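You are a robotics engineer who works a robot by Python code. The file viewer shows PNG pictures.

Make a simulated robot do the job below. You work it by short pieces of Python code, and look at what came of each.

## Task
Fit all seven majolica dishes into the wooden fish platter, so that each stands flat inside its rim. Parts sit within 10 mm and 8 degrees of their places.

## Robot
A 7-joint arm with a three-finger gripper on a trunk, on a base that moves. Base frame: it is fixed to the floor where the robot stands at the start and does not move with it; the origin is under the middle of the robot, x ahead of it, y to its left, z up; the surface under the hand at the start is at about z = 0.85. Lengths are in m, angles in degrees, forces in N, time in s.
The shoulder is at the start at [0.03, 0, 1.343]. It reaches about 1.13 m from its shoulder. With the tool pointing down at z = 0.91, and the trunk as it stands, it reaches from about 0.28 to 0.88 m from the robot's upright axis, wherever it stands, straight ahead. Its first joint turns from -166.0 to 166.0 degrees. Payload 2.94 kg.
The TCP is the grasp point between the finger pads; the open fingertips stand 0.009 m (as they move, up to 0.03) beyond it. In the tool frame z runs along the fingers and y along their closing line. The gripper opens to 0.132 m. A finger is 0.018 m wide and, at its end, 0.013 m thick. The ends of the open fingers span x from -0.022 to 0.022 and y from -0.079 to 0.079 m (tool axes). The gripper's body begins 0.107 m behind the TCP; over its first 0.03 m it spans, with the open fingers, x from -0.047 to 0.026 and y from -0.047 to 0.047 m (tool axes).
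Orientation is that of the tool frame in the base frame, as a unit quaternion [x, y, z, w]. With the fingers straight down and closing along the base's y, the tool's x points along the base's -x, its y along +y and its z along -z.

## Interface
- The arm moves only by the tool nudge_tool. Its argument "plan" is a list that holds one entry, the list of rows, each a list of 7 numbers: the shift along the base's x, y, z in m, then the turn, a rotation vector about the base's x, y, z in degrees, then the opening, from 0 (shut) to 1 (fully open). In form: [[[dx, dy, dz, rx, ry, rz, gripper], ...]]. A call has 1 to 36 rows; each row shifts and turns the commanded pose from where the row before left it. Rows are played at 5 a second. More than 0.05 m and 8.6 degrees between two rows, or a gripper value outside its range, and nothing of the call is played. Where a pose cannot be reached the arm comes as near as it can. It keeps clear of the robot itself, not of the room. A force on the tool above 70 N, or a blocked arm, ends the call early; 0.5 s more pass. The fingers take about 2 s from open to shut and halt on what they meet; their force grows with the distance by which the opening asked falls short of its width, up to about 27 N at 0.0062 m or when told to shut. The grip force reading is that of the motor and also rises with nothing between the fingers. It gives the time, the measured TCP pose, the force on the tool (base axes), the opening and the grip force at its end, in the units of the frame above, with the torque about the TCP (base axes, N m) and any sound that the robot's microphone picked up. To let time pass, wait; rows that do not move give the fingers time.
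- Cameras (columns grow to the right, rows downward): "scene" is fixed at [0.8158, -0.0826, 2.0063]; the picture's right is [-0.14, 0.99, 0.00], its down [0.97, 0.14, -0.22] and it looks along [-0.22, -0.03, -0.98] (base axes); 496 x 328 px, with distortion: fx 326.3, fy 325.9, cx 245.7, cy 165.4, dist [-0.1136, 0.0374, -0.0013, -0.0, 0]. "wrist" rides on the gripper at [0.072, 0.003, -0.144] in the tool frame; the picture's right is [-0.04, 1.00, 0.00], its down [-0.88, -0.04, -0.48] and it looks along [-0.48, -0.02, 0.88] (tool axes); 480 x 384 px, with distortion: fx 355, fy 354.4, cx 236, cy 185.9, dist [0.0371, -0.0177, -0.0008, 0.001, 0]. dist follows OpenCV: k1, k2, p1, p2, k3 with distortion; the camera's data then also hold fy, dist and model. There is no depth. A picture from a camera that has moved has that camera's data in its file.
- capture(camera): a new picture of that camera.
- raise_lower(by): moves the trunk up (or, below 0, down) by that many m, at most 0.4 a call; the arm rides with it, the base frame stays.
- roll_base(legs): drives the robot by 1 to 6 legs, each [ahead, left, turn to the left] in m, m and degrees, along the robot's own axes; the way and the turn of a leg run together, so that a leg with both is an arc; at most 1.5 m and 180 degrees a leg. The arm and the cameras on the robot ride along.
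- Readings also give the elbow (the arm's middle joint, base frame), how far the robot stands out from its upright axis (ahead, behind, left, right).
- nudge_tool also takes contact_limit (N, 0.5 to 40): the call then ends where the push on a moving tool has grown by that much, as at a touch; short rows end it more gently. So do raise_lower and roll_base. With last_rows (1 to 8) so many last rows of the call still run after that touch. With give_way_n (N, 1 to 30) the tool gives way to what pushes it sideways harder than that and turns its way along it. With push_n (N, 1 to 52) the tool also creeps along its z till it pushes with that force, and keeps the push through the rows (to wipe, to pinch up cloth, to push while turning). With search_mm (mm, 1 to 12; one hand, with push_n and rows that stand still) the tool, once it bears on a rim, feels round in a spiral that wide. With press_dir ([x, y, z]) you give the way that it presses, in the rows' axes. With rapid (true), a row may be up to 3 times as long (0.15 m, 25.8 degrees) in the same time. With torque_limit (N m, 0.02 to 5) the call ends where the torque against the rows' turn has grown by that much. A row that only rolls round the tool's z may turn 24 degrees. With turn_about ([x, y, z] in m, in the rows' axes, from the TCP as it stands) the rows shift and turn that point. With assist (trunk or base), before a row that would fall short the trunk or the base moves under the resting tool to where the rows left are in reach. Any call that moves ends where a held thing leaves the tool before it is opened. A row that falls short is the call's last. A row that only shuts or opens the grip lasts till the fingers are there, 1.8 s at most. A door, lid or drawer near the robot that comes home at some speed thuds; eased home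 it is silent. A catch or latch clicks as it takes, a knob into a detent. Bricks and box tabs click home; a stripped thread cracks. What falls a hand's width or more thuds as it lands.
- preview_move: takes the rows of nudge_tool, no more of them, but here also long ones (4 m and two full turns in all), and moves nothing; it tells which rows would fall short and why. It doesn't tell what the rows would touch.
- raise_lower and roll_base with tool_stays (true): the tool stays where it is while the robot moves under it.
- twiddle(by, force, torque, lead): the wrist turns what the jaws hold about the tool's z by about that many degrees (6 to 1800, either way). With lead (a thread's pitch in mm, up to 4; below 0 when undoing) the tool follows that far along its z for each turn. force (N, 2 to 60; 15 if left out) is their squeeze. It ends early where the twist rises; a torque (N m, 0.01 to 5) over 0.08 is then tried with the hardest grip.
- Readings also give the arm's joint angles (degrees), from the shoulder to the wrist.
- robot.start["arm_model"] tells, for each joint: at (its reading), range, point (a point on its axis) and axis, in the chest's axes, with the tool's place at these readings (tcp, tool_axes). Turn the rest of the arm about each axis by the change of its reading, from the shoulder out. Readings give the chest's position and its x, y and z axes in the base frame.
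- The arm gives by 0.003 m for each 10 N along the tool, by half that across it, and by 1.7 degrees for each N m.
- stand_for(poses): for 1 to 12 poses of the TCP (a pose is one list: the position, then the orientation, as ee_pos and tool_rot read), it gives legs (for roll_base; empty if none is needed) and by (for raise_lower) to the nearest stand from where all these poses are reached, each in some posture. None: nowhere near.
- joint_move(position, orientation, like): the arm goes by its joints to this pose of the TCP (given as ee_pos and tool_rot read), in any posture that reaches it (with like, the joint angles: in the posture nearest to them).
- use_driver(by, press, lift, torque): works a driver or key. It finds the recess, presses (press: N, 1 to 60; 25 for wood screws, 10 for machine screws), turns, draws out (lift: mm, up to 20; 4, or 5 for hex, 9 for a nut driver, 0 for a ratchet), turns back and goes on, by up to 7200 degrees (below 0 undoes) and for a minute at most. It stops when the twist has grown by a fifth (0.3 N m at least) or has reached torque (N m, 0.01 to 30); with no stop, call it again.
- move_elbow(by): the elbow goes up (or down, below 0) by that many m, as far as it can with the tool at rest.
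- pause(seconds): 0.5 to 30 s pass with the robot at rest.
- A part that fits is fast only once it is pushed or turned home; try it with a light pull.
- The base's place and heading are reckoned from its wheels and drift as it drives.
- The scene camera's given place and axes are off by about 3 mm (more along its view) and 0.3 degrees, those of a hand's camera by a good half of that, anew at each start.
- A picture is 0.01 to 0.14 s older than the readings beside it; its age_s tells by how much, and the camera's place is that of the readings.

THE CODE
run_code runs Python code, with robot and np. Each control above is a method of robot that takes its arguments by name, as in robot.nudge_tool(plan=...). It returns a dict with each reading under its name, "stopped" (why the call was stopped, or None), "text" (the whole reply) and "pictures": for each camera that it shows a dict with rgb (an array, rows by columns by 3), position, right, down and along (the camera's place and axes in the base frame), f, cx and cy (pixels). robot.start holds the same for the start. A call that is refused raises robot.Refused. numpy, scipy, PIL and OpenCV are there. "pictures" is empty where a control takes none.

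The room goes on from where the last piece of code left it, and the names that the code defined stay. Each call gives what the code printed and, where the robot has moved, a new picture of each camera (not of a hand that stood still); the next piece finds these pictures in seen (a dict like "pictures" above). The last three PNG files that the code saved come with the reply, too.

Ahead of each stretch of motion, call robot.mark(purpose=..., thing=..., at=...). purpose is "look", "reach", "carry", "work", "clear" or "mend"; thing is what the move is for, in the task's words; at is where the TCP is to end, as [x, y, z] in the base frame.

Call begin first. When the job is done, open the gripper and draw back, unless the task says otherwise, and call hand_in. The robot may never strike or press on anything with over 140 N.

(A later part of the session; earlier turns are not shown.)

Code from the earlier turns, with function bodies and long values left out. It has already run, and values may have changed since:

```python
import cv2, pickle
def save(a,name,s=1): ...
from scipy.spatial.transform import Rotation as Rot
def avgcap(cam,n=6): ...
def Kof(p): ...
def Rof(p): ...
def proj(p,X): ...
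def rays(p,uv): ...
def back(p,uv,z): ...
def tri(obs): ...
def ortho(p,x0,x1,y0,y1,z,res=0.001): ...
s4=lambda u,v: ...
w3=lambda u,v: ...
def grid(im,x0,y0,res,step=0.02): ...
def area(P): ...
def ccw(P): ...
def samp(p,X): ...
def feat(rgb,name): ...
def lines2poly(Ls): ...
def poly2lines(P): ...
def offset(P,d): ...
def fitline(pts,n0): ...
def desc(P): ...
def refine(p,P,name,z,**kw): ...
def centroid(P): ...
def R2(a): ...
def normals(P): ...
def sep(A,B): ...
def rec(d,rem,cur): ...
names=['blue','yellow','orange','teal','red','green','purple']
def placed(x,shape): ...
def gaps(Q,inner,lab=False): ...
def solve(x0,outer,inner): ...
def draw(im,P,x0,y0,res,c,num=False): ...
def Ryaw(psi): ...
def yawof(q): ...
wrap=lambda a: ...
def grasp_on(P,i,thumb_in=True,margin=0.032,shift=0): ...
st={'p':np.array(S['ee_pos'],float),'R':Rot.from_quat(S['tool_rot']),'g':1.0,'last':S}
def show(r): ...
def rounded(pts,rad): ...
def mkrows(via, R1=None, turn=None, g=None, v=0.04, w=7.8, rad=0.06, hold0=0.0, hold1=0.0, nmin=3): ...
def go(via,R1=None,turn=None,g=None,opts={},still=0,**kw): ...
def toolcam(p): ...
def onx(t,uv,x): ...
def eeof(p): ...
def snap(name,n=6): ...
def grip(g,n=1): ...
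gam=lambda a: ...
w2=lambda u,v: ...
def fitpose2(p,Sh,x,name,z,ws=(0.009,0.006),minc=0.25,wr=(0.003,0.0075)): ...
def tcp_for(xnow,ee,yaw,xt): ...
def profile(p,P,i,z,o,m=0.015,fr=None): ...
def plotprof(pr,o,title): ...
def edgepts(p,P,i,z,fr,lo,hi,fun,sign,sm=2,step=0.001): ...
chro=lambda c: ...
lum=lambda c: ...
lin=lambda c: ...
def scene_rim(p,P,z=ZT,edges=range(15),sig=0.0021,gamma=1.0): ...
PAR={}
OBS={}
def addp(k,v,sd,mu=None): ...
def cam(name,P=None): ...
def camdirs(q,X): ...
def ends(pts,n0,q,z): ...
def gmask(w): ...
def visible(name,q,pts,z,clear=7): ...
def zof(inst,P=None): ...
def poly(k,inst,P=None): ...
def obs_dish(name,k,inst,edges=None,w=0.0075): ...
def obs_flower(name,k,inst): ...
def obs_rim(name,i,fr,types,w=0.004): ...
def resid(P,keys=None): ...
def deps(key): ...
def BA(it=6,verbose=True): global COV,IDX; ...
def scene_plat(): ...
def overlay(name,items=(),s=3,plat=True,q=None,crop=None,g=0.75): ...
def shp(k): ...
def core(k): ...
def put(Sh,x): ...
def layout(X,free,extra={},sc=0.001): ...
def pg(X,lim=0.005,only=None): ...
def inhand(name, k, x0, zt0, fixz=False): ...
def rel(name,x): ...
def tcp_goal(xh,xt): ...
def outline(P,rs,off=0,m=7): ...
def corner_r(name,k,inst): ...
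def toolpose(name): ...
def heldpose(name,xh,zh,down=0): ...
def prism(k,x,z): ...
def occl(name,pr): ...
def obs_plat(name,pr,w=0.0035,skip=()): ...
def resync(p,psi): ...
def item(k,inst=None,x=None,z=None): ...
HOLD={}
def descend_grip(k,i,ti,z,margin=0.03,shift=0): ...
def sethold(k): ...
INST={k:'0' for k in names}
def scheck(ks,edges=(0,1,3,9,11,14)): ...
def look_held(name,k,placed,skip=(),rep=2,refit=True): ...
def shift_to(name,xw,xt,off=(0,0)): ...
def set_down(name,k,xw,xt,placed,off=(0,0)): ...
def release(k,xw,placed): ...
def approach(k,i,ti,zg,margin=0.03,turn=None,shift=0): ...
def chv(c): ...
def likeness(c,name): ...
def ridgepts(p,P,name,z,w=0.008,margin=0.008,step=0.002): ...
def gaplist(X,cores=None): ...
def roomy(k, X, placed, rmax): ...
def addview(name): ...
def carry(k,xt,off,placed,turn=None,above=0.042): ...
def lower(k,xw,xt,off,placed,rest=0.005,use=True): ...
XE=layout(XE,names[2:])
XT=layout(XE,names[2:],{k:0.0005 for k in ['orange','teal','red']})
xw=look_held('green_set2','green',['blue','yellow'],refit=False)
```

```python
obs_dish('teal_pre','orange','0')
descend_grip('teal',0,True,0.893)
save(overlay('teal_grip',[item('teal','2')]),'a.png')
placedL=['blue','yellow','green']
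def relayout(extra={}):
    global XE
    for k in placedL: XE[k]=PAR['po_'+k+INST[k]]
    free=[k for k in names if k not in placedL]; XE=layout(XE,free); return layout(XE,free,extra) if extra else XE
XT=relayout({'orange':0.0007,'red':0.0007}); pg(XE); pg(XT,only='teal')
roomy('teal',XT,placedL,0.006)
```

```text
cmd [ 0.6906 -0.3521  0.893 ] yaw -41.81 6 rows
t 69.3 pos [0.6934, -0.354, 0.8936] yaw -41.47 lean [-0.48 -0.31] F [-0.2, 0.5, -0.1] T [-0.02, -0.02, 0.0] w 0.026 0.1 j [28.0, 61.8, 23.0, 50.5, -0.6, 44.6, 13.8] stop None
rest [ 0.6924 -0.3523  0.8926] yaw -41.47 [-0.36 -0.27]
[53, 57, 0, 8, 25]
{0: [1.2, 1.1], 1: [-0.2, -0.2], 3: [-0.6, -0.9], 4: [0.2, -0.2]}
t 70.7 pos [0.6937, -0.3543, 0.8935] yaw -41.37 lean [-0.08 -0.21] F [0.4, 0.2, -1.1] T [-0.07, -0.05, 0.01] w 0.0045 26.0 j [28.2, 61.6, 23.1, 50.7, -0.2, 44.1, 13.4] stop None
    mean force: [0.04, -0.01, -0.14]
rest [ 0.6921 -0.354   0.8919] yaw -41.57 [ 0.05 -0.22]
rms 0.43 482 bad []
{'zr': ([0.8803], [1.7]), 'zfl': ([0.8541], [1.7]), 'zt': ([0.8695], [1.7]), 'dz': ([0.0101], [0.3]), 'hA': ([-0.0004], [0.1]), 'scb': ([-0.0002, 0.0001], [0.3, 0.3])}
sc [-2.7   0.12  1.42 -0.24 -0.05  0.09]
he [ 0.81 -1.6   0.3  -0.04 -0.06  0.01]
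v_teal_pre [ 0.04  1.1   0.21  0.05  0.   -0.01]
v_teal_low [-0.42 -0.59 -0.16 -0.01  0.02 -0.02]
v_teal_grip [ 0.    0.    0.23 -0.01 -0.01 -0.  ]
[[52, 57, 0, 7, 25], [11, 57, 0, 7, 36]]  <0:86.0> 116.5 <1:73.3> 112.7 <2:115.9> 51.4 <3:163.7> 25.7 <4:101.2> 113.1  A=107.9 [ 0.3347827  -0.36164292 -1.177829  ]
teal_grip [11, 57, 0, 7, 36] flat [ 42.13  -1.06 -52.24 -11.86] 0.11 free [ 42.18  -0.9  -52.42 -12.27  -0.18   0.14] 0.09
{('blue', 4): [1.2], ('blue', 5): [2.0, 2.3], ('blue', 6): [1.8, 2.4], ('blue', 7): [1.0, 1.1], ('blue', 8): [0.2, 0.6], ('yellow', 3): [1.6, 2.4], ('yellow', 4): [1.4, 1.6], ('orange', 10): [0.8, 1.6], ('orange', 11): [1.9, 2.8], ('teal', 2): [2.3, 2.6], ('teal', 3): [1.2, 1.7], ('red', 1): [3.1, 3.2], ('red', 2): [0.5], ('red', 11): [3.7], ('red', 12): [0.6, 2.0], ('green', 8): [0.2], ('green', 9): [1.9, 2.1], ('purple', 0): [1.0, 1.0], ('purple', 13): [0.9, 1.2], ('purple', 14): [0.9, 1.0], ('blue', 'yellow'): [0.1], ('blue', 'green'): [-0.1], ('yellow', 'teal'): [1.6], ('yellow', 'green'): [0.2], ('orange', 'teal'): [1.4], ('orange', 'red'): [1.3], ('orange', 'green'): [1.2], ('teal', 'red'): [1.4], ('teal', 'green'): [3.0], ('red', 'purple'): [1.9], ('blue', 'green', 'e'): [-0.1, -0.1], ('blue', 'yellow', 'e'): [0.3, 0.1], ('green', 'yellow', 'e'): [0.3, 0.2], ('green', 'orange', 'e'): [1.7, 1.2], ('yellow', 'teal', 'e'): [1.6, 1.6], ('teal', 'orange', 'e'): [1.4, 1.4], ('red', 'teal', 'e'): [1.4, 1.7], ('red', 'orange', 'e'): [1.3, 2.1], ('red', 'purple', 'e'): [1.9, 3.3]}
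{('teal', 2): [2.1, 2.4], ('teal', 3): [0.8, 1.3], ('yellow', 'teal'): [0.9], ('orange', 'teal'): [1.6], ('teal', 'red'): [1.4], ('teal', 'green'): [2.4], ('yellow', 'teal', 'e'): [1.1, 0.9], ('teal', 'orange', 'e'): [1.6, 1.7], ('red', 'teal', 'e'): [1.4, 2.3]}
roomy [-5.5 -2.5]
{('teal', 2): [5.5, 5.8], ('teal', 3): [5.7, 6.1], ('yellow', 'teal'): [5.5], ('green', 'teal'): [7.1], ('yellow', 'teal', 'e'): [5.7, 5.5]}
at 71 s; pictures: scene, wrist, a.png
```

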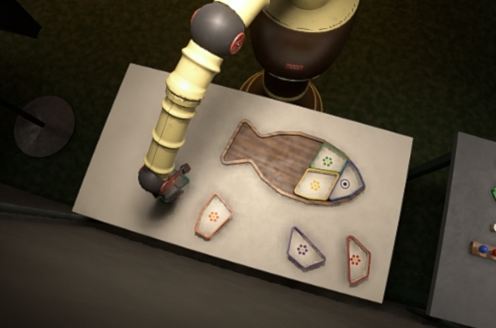

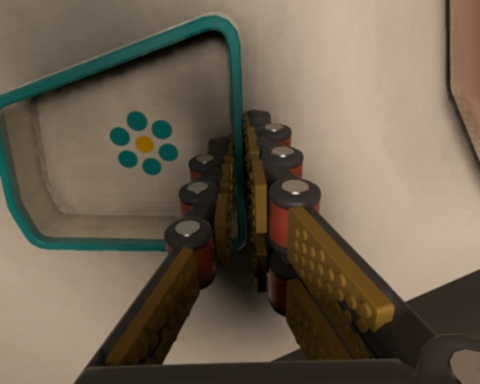

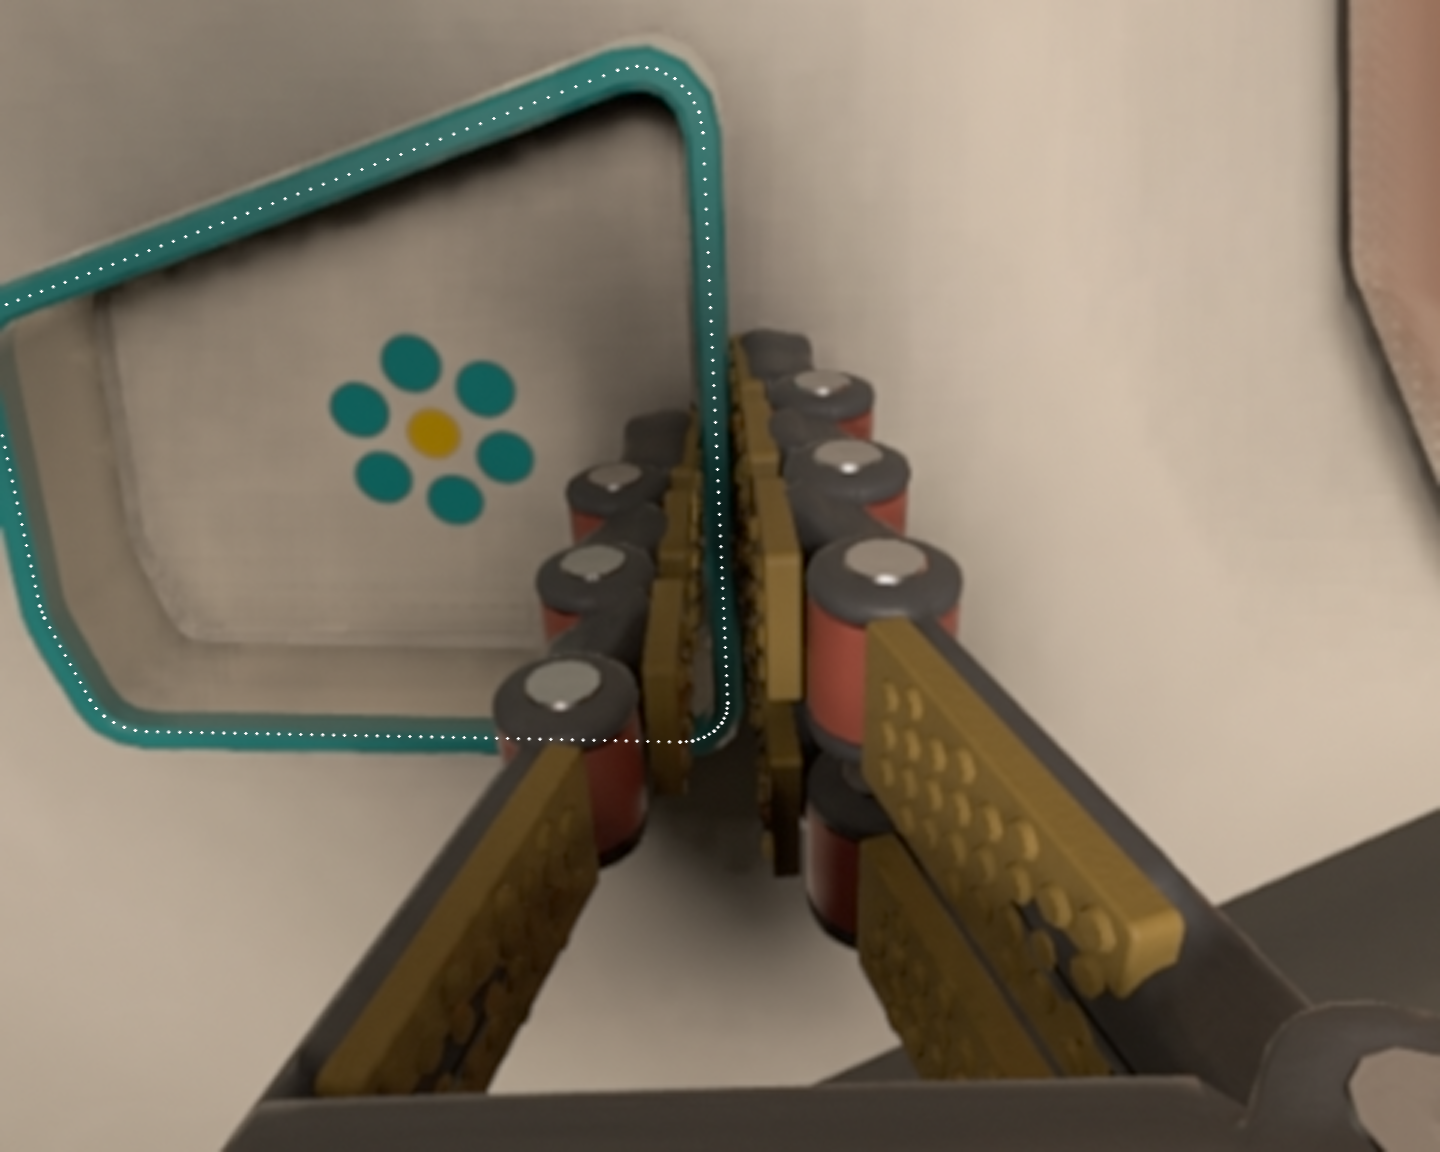

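```python
dp=scheck(['green'],edges=(0,1,11,12,14)); assert np.abs(dp).max()<1.5
offt=np.array([-0.004,-0.002])
xw=carry('teal',XT['teal'],offt,placedL)
```

```text
platter [0.0, 0.0, 0.0, 0.1, 0.0]
green [-0.2 -0.2  0.2] 0.6; 
[0.51493527 0.0465163 ] 68.69189589055912 0.9022164243966547
cmd [0.5109 0.0445 0.9442] yaw 68.69 18 rows
t 75.4 pos [0.5122, 0.0445, 0.9448] yaw 68.81 lean [ 0.06 -0.09] F [-0.3, -0.3, -3.0] T [0.08, 0.11, 0.01] w 0.0045 25.8 j [-5.1, 23.4, 44.6, 94.4, 0.1, 17.3, -63.7] stop None
rest [0.5102 0.043  0.9435] yaw 68.58 [-0.09 -0.04]
teal_hi [10, 46, 0, 7, 35] flat [ 42.18  -1.65 -51.28 -11.86] 0.37 free [ 42.32  -1.13 -52.43 -12.35   0.93   0.28] 0.13
rms 0.89 508 bad [(('teal_hi', 'green', 'P0', 2), [3.6, 3.7])]
{'zr': ([0.8803], [1.7]), 'zfl': ([0.8542], [1.7]), 'zt': ([0.8694], [1.7]), 'dz': ([0.0102], [0.2]), 'hA': ([-0.0003], [0.1]), 'scb': ([-0.0003, 0.0001], [0.3, 0.3])}
sc [-2.85 -0.09  1.46 -0.23 -0.05  0.09]
he [ 0.74 -1.6   0.29 -0.02 -0.06  0.01]
v_teal_hi [ 0.45  0.35 -0.31 -0.02  0.02 -0.05]
{'blue': [0, 33, 0, 0, 0], 'yellow': [13, 10, 27, 2, 0], 'green': [0, 16, 14, 0], 'plat': {2: [10, 15], 9: [0, 8], 10: [42, 42], 11: [21, 17]}} held at [1.106597e+02 5.588000e-01 2.310000e-02] above by 0.0407
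{('teal', 2): [4.2, 4.3], ('teal', 3): [4.3, 4.8], ('yellow', 'teal'): [5.9], ('green', 'teal'): [7.2], ('yellow', 'teal', 'e'): [5.9, 5.9]}
at 75 s; pictures: scene, wrist, a.png
```

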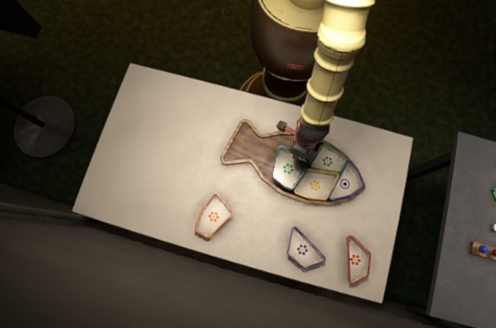

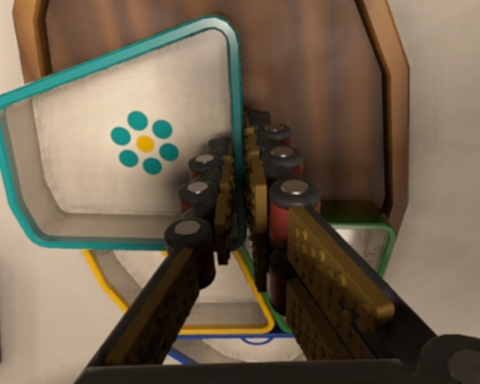

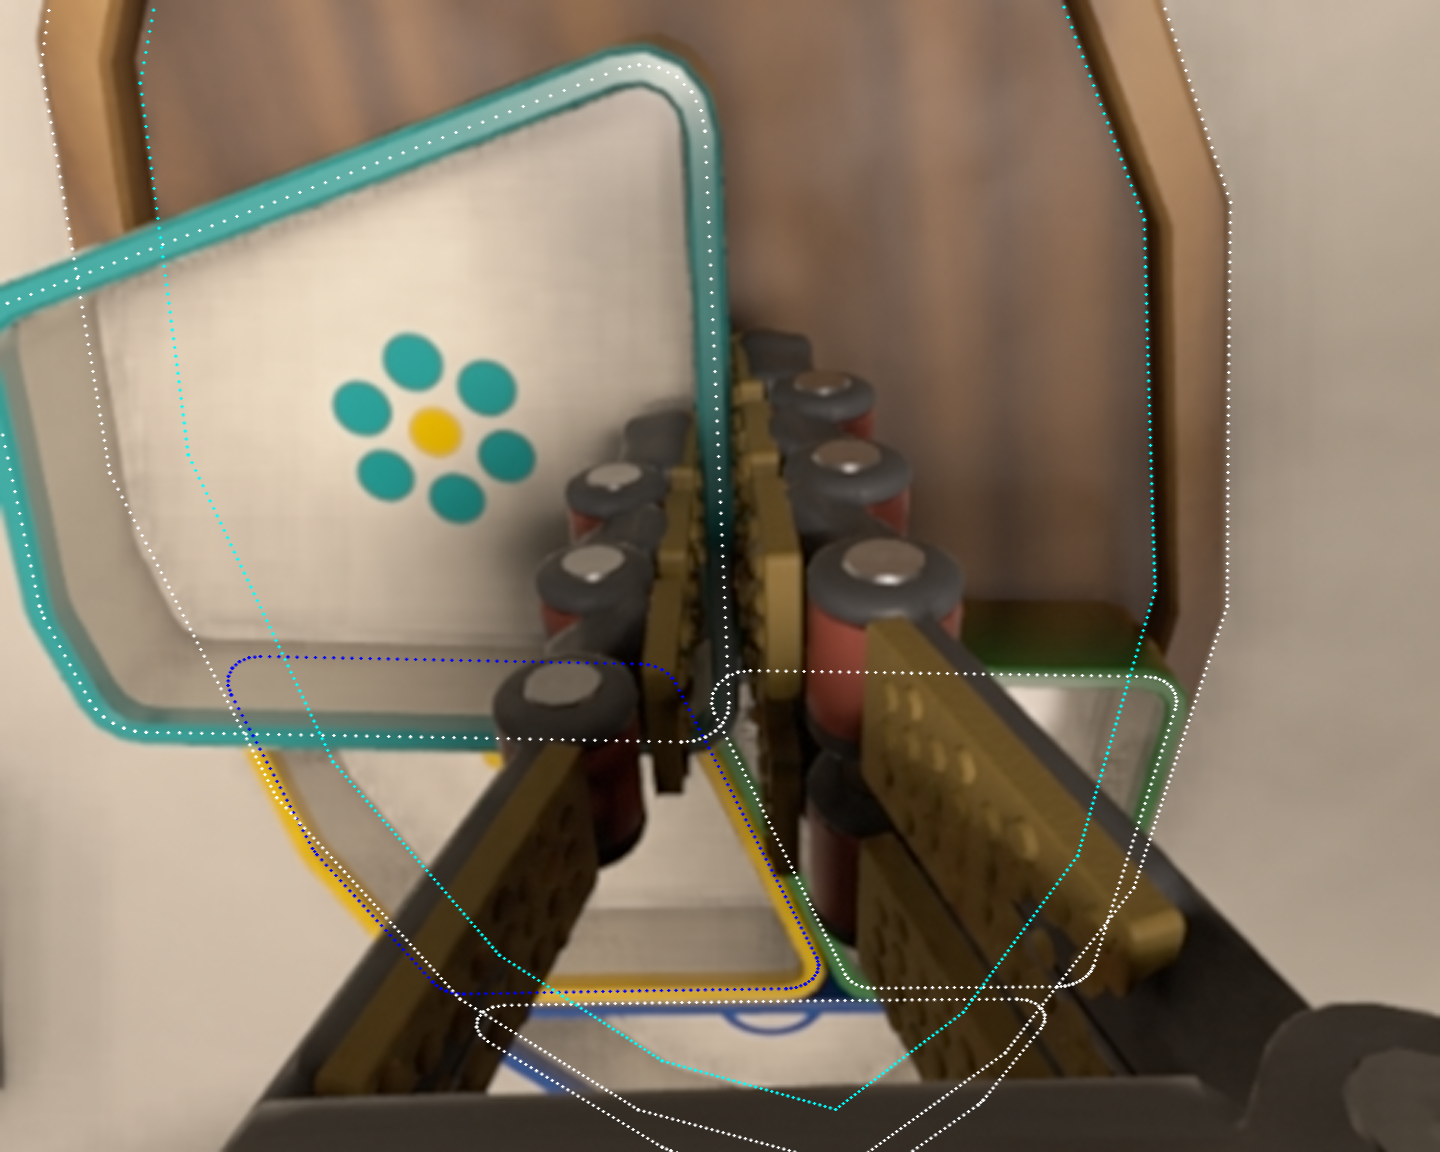

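```python
def prune(th=5):
    bad=[k for k,v in resid(PAR).items() if np.abs(v).max()>th and not k[0].startswith('sc')]
    for k in bad: OBS.pop(k)
    print('dropped',bad)
prune()
xw=lower('teal',xw,XT['teal'],offt,placedL,rest=0.006,use=False)
XT=relayout({'orange':0.0008,'red':0.0008}); pg(XT,only='teal'); shift_to('teal_in',xw,XT['teal'])
```

```text
dropped [('teal_hi', 'green', 'P0', 2)]
cmd [0.5109 0.0445 0.9084] yaw 68.69 10 rows
t 78.2 pos [0.5106, 0.0452, 0.9084] yaw 68.81 lean [ 0.16 -0.03] F [-0.4, 0.5, -2.8] T [0.06, 0.07, 0.03] w 0.0045 26.0 j [-5.1, 27.6, 45.8, 91.7, -0.1, 14.5, -63.4] stop None
rest [0.5093 0.0444 0.9064] yaw 68.53 [-0.01 -0.05]
teal_in [10, 44, 0, 7, 36] flat [ 42.18  -1.25 -52.24 -11.86] 0.32 free [ 42.3   -1.07 -52.48 -12.86   1.03  -1.3 ] 0.13
rms 0.43 530 bad []
{'zr': ([0.8803], [1.7]), 'zfl': ([0.8542], [1.7]), 'zt': ([0.8694], [1.7]), 'dz': ([0.0101], [0.2]), 'hA': ([-0.0003], [0.1]), 'scb': ([-0.0003, 0.0001], [0.3, 0.3])}
sc [-2.98 -0.09  1.53 -0.23 -0.06  0.09]
he [ 0.82 -1.62  0.3  -0.02 -0.08  0.01]
v_teal_in [ 0.19 -0.3   0.57 -0.02 -0.08  0.05]
{'blue': [0, 0, 0, 0, 0], 'yellow': [25, 6, 0, 46, 0], 'green': [0, 9, 8, 10], 'plat': {1: [5, 0], 2: [10, 0], 9: [0, 8], 10: [42, 42], 11: [22, 17]}} held at [1.107143e+02 5.579000e-01 2.400000e-02] above by 0.0047
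{('teal', 2): [5.3, 5.5], ('teal', 3): [5.3, 5.8], ('yellow', 'teal'): [5.4], ('green', 'teal'): [6.9], ('yellow', 'teal', 'e'): [5.6, 5.4]}
{('teal', 2): [2.1, 2.4], ('teal', 3): [0.8, 1.2], ('yellow', 'teal'): [0.8], ('orange', 'teal'): [1.7], ('teal', 'red'): [1.4], ('teal', 'green'): [2.4], ('yellow', 'teal', 'e'): [1.1, 0.8], ('teal', 'orange', 'e'): [1.7, 1.7], ('red', 'teal', 'e'): [1.4, 2.5]}
shift [5.2 2.5] 0.08
at 78 s; pictures: scene, wrist, a.png
```

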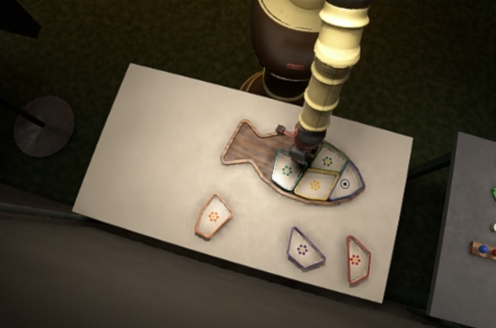

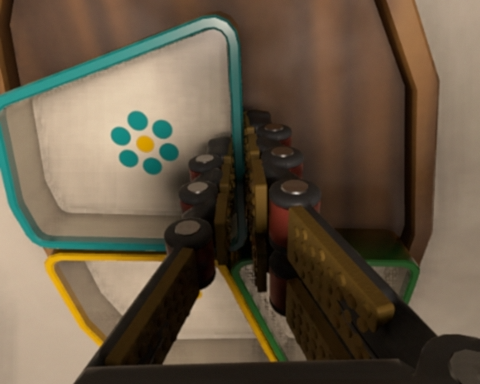

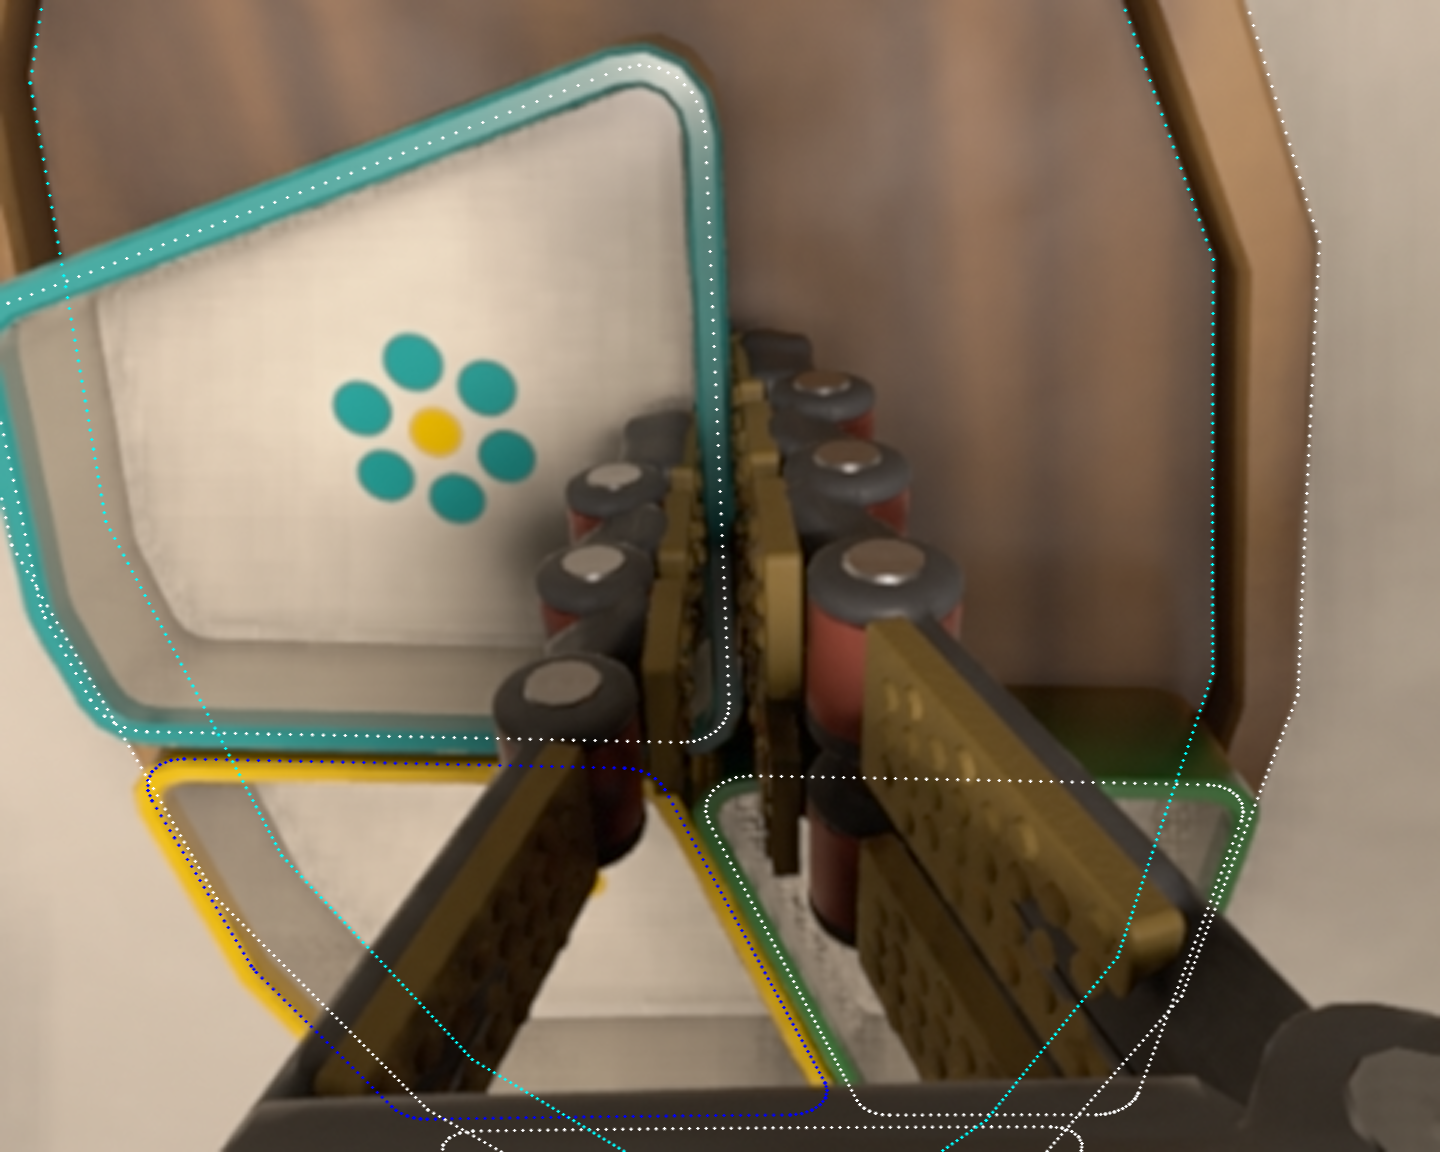

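```python
def set_down(name,k,xw,xt,placed,off=(0,0),deep=0.002):
    d,da=shift_to(name,xw,xt,off); assert np.linalg.norm(d)<0.009 and abs(da)<2
    zw=heldpose(name,*HOLD[k])[1]; z=st['p'][2]-(zw-zof('P')); t=st['p'][:2]+d; R1=Rot.from_euler('z',da,degrees=True)*st['R']
    r=go([[*t,z+0.0028],[*t,z-deep]],R1,v=0.003,opts=dict(contact_limit=9),still=2)
    p=snap(k+'_set')
    if r['stopped']: st['p']=p['ee'].copy(); st['R']=R1
    return look_held(k+'_set',k,placed,refit=False)
xw=set_down('teal_in','teal',xw,XT['teal'],placedL,off=(0.0003,0.0003))
```

```text
shift [5.5 2.8] 0.08
cmd [0.5165 0.0473 0.9017] yaw 68.77 8 rows
t 80.5 pos [0.5165, 0.0465, 0.9043] yaw 69.22 lean [0.51 0.07] F [-0.3, 0.0, -1.5] T [0.01, 0.01, 0.01] w 0.0045 26.1 j [-5.4, 28.7, 45.7, 90.6, -0.1, 14.3, -63.7] stop stopped in row 8: the force on the tool changed by as much as was asked; the commanded pose now lies on the row's line, as far along as the tool got
    mean force: [-1.26, -0.2, 3.01]
rest [0.5158 0.0458 0.9019] yaw 69.02 [ 0.33 -0.04]
teal_set [3, 44, 0, 7, 36] flat [ 42.26  -1.15 -52.26 -11.86] 0.21 free [ 42.15  -1.13 -52.44 -12.11   0.75  -0.91] 0.13
rms 0.45 552 bad []
{'zr': ([0.8803], [1.7]), 'zfl': ([0.8542], [1.7]), 'zt': ([0.8694], [1.7]), 'dz': ([0.0101], [0.2]), 'hA': ([-0.0003], [0.1]), 'scb': ([-0.0003, 0.0001], [0.3, 0.3])}
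sc [-2.77 -0.17  1.33 -0.22 -0.04  0.09]
he [ 0.83 -1.72  0.3  -0.04 -0.07  0.  ]
v_teal_set [ 0.32  0.61 -0.08  0.02 -0.    0.04]
{'blue': [0, 0, 0, 0, 0], 'yellow': [25, 5, 0, 37, 28], 'green': [0, 13, 13, 0], 'plat': {2: [12, 0], 9: [0, 7], 10: [42, 42], 11: [19, 15]}} held at [1.111917e+02 5.645000e-01 2.680000e-02] above by -0.0001
{('teal', 2): [0.9, 1.5], ('teal', 3): [-0.3, 0.1], ('yellow', 'teal'): [0.3], ('green', 'teal'): [1.9], ('yellow', 'teal', 'e'): [0.6, 0.3]}
at 80 s; pictures: scene, wrist, a.png
```

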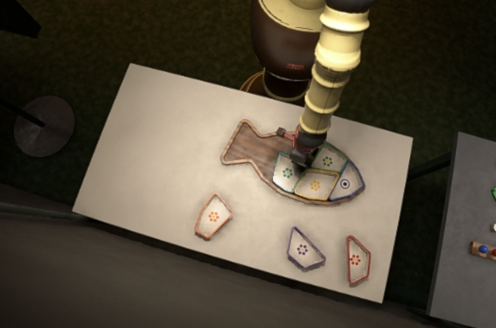

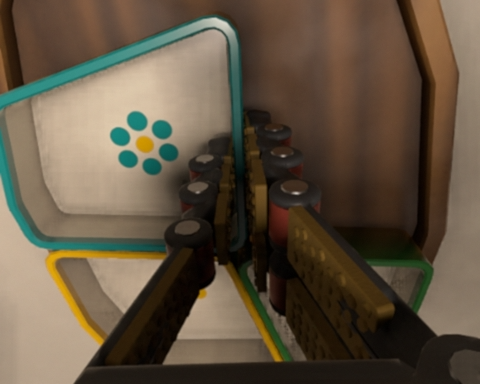

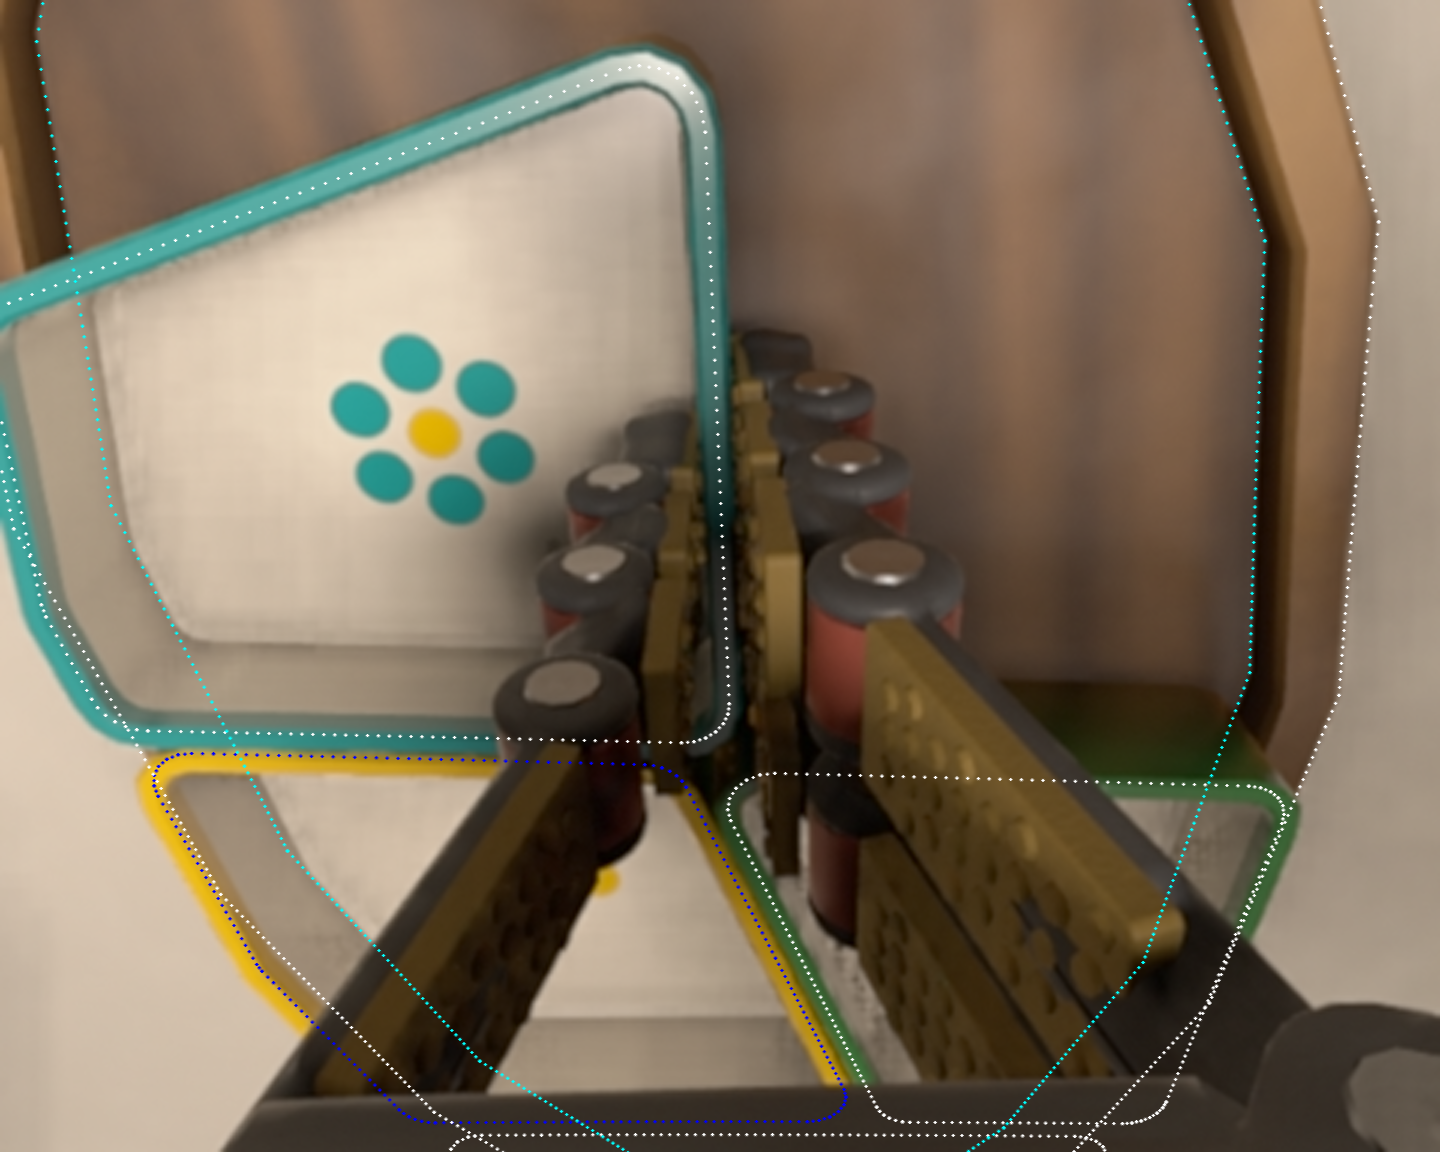

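```python
release('teal',xw,placedL); placedL.append('teal'); prune()
approach('orange',4,False,0.895,margin=0.028)
scheck(['teal','green','red','purple'],edges=(0,1,11,12,14))
```

```text
t 81.5 pos [0.5168, 0.0463, 0.9047] yaw 69.22 lean [0.41 0.01] F [0.1, 0.1, 0.2] T [0.0, -0.05, 0.01] w 0.0263 0.0 j [-5.4, 28.7, 45.7, 90.6, -0.3, 14.4, -63.5] stop None
    mean force: [-0.24, 0.19, -0.34]
rest [0.5162 0.0468 0.9035] yaw 69.01 [ 0.28 -0.09]
rms 0.46 580 bad []
{'zr': ([0.8803], [1.7]), 'zfl': ([0.8542], [1.7]), 'zt': ([0.8694], [1.7]), 'dz': ([0.0101], [0.2]), 'hA': ([-0.0003], [0.1]), 'scb': ([-0.0004, 0.0001], [0.3, 0.3])}
sc [-2.74 -0.33  1.27 -0.22 -0.04  0.09]
he [ 0.79 -1.65  0.3  -0.03 -0.06  0.  ]
v_teal_rel [-0.03 -0.33 -0.97 -0.07 -0.04  0.05]
{'blue': [0, 0, 0, 0, 0], 'yellow': [25, 0, 0, 51, 17], 'green': [0, 5, 3, 21], 'teal': [55, 43, 0, 7, 25], 'plat': {2: [12, 0], 9: [0, 7], 10: [42, 42], 11: [19, 15]}} [ 0.15085774  0.30392745 -0.18126318]
{('teal', 2): [-0.0, 0.9], ('teal', 3): [-0.5, -0.4], ('yellow', 'teal'): [0.3], ('green', 'teal'): [2.5], ('yellow', 'teal', 'e'): [0.9, 0.3]}
dropped []
[ 0.72080621 -0.24062398] -28.092548921999025 -0.01787546465307692
cmd [ 0.7208 -0.2406  0.95  ] yaw -28.09 16 rows
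t 85.7 pos [0.7214, -0.2386, 0.9516] yaw -27.54 lean [-0.14 -0.56] F [0.7, -0.5, 0.2] T [0.0, 0.01, 0.03] w 0.0263 0.0 j [19.0, 52.5, 25.5, 57.3, -0.7, 44.4, 9.2] stop None
rest [ 0.722  -0.2375  0.9503] yaw -27.67 [-0.15 -0.44]
rms 0.46 588 bad []
{'zr': ([0.8803], [1.7]), 'zfl': ([0.8542], [1.7]), 'zt': ([0.8694], [1.7]), 'dz': ([0.0101], [0.2]), 'hA': ([-0.0003], [0.1]), 'scb': ([-0.0004, 0.0001], [0.3, 0.3])}
sc [-2.8  -0.39  0.98 -0.21 -0.03  0.09]
he [ 0.74 -1.63  0.28 -0.03 -0.05  0.01]
v_orange_pre [ 0.79 -0.24  0.3  -0.01 -0.05 -0.  ]
[33, 0, 39, 45, 41]  <0:161.8> 68.2 <1:102.6> 53.3 <2:105.3> 121.2 <3:93.8> 97.4 <4:76.6> 82.6  A=107.3
platter [-0.1, -0.0, 0.0, 0.0, -0.0]
teal [ 0.1 -1.1  0.3] 0.3; green [-0.1 -0.4  0.2] 0.6; red [-0.1 -0.2  0.1] 0.3; purple [-0.3  0.  -0.2] 0.2;
at 86 s; pictures: scene, wrist, b.png, a.png
```

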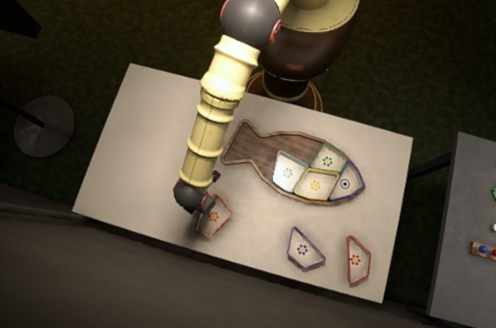

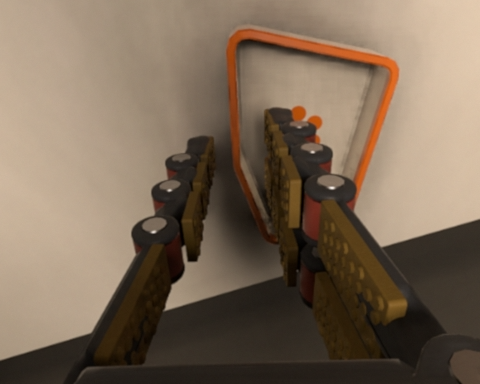

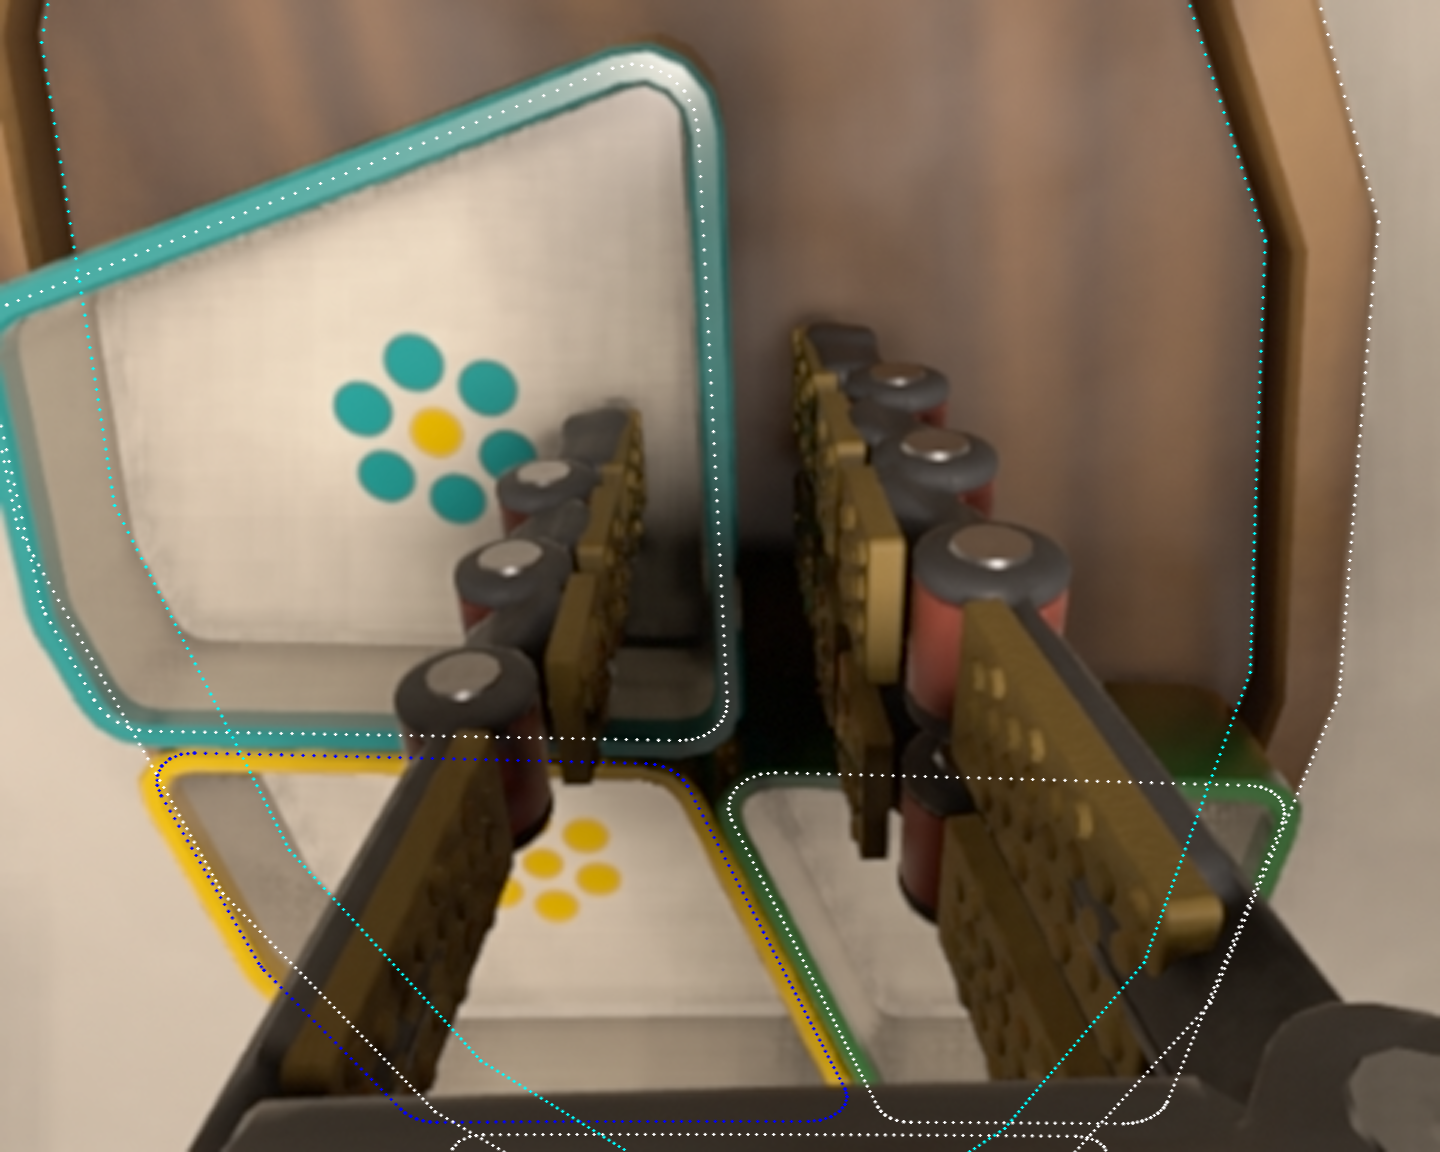

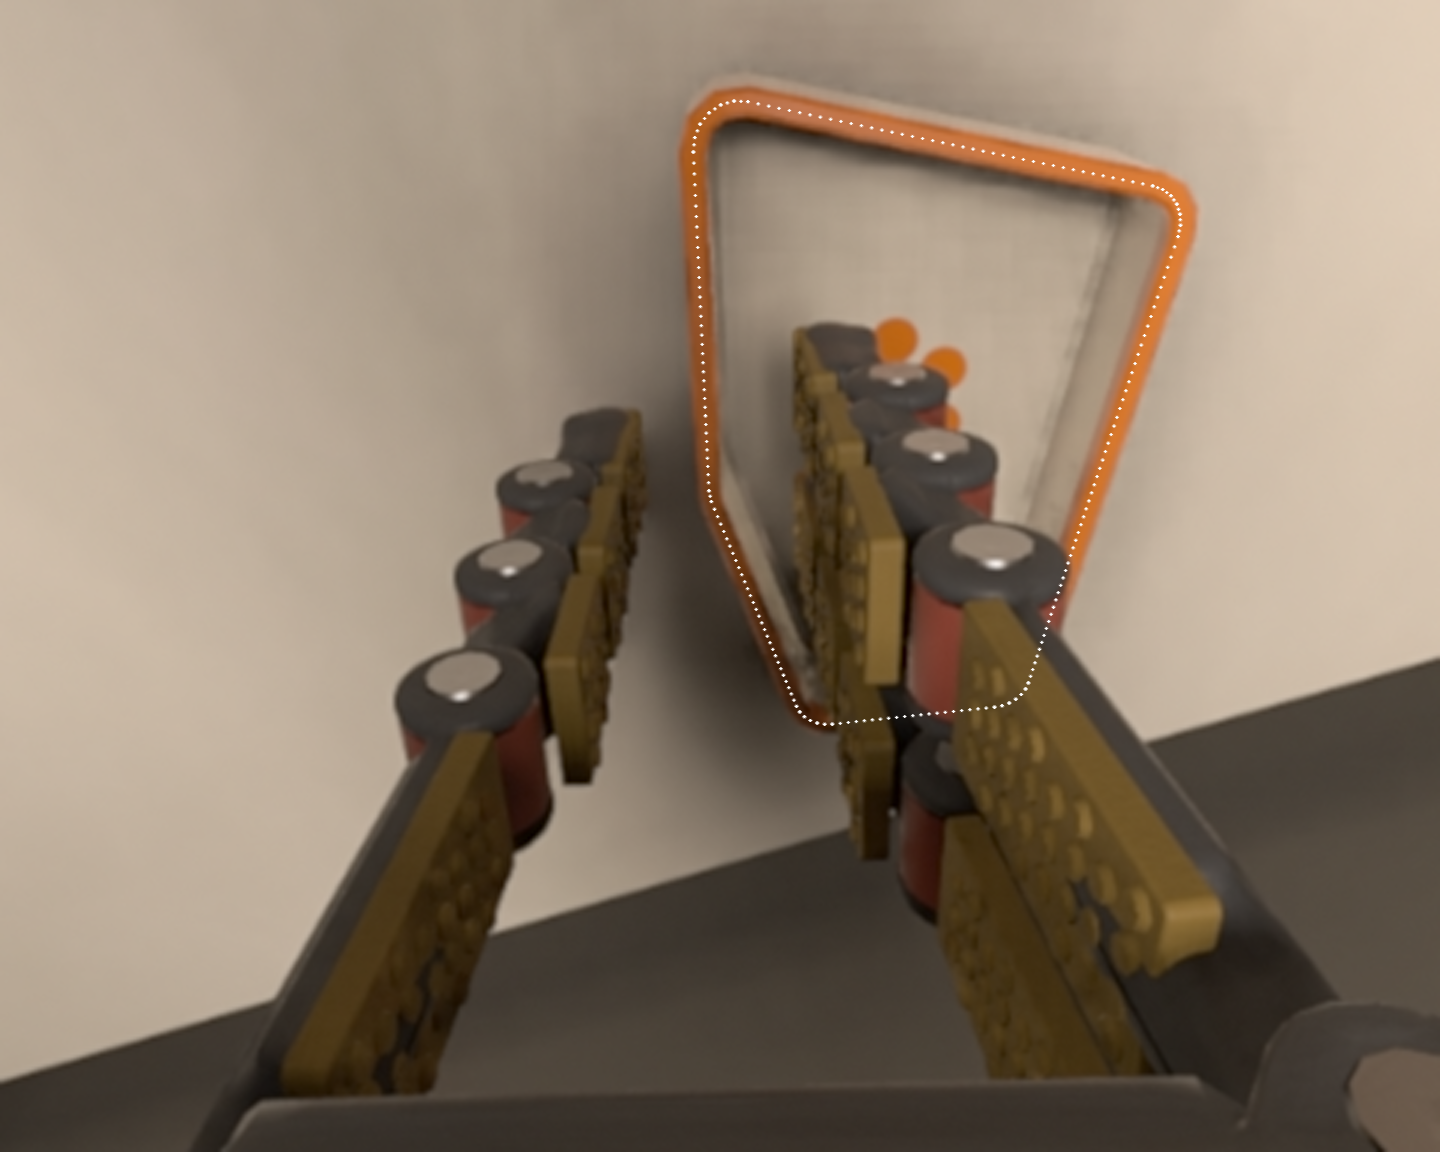

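```python
descend_grip('orange',4,False,0.895,margin=0.028)
save(overlay('orange_grip',[item('orange','2')]),'a.png')
def profs(name,k,inst,lst,fn):
    q=cam(name); P=poly(k,inst); o=np.arange(-0.010,0.0101,0.0001); n,d=normals(P); ims=[]
    for i,fr in lst:
        tn=(d[i]-q['position'][:2]@n[i])/(q['position'][2]-zof(inst)); ims.append(cv2.resize(plotprof(profile(q,P,i,zof(inst),o,fr=fr)[0].mean(0)*1.1,o,'edge %d tan %.2f'%(i,tn)),(480,400)))
    save(np.hstack(ims),fn)
profs('teal_rel','teal','P0',[(0,(0.25,0.45)),(0,(0.65,0.85)),(1,(0.15,0.4)),(1,(0.55,0.8))],'b.png')
```

```text
cmd [ 0.72   -0.2425  0.895 ] yaw -27.65 6 rows
t 87.4 pos [0.7212, -0.2408, 0.8983] yaw -27.07 lean [-0.33 -0.39] F [0.7, -1.8, 0.3] T [-0.01, -0.01, 0.02] w 0.0263 0.0 j [19.1, 58.2, 25.6, 53.9, -0.7, 42.1, 8.5] stop None
rest [ 0.7216 -0.2398  0.8966] yaw -27.18 [-0.27 -0.36]
[35, 0, 47, 45, 39]
{0: [-0.5, -0.5], 2: [-0.3, -0.3], 3: [-0.2, -0.2], 4: [0.9, 0.7]}
t 88.7 pos [0.7213, -0.241, 0.898] yaw -27.07 lean [ 0.03 -0.36] F [-0.4, -0.5, 0.0] T [-0.02, 0.01, -0.01] w 0.0049 26.0 j [19.2, 57.9, 25.8, 54.2, -0.4, 41.5, 8.2] stop None
    mean force: [-0.02, -0.25, 0.23]
rest [ 0.7223 -0.2401  0.897 ] yaw -27.25 [ 0.12 -0.32]
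rms 0.49 600 bad []
{'zr': ([0.8803], [1.7]), 'zfl': ([0.8541], [1.7]), 'zt': ([0.8694], [1.7]), 'dz': ([0.0101], [0.2]), 'hA': ([-0.0003], [0.1]), 'scb': ([-0.0004, 0.0001], [0.3, 0.2])}
sc [-2.77 -0.48  1.03 -0.21 -0.03  0.09]
he [ 0.79 -1.62  0.29 -0.03 -0.06  0.  ]
v_orange_pre [ 0.91 -0.4   0.29 -0.01 -0.05  0.03]
v_orange_low [ 0.15  0.24  0.18 -0.01 -0.02 -0.06]
v_orange_grip [-0. -0. -0.  0.  0. -0.]
[[35, 0, 47, 46, 40], [0, 0, 60, 46, 6]]  <0:162.0> 69.1 <1:102.6> 53.1 <2:105.3> 121.1 <3:93.8> 97.9 <4:76.3> 81.7  A=107.3 [-0.00158127  1.34017855  1.11607392]
orange_grip [0, 0, 60, 46, 6] flat [ 27.52  17.77  43.39 -16.67] 0.18 free [ 27.63  17.46  42.72 -16.     0.78   0.27] 0.04
at 89 s; pictures: scene, wrist, a.png, b.png
```

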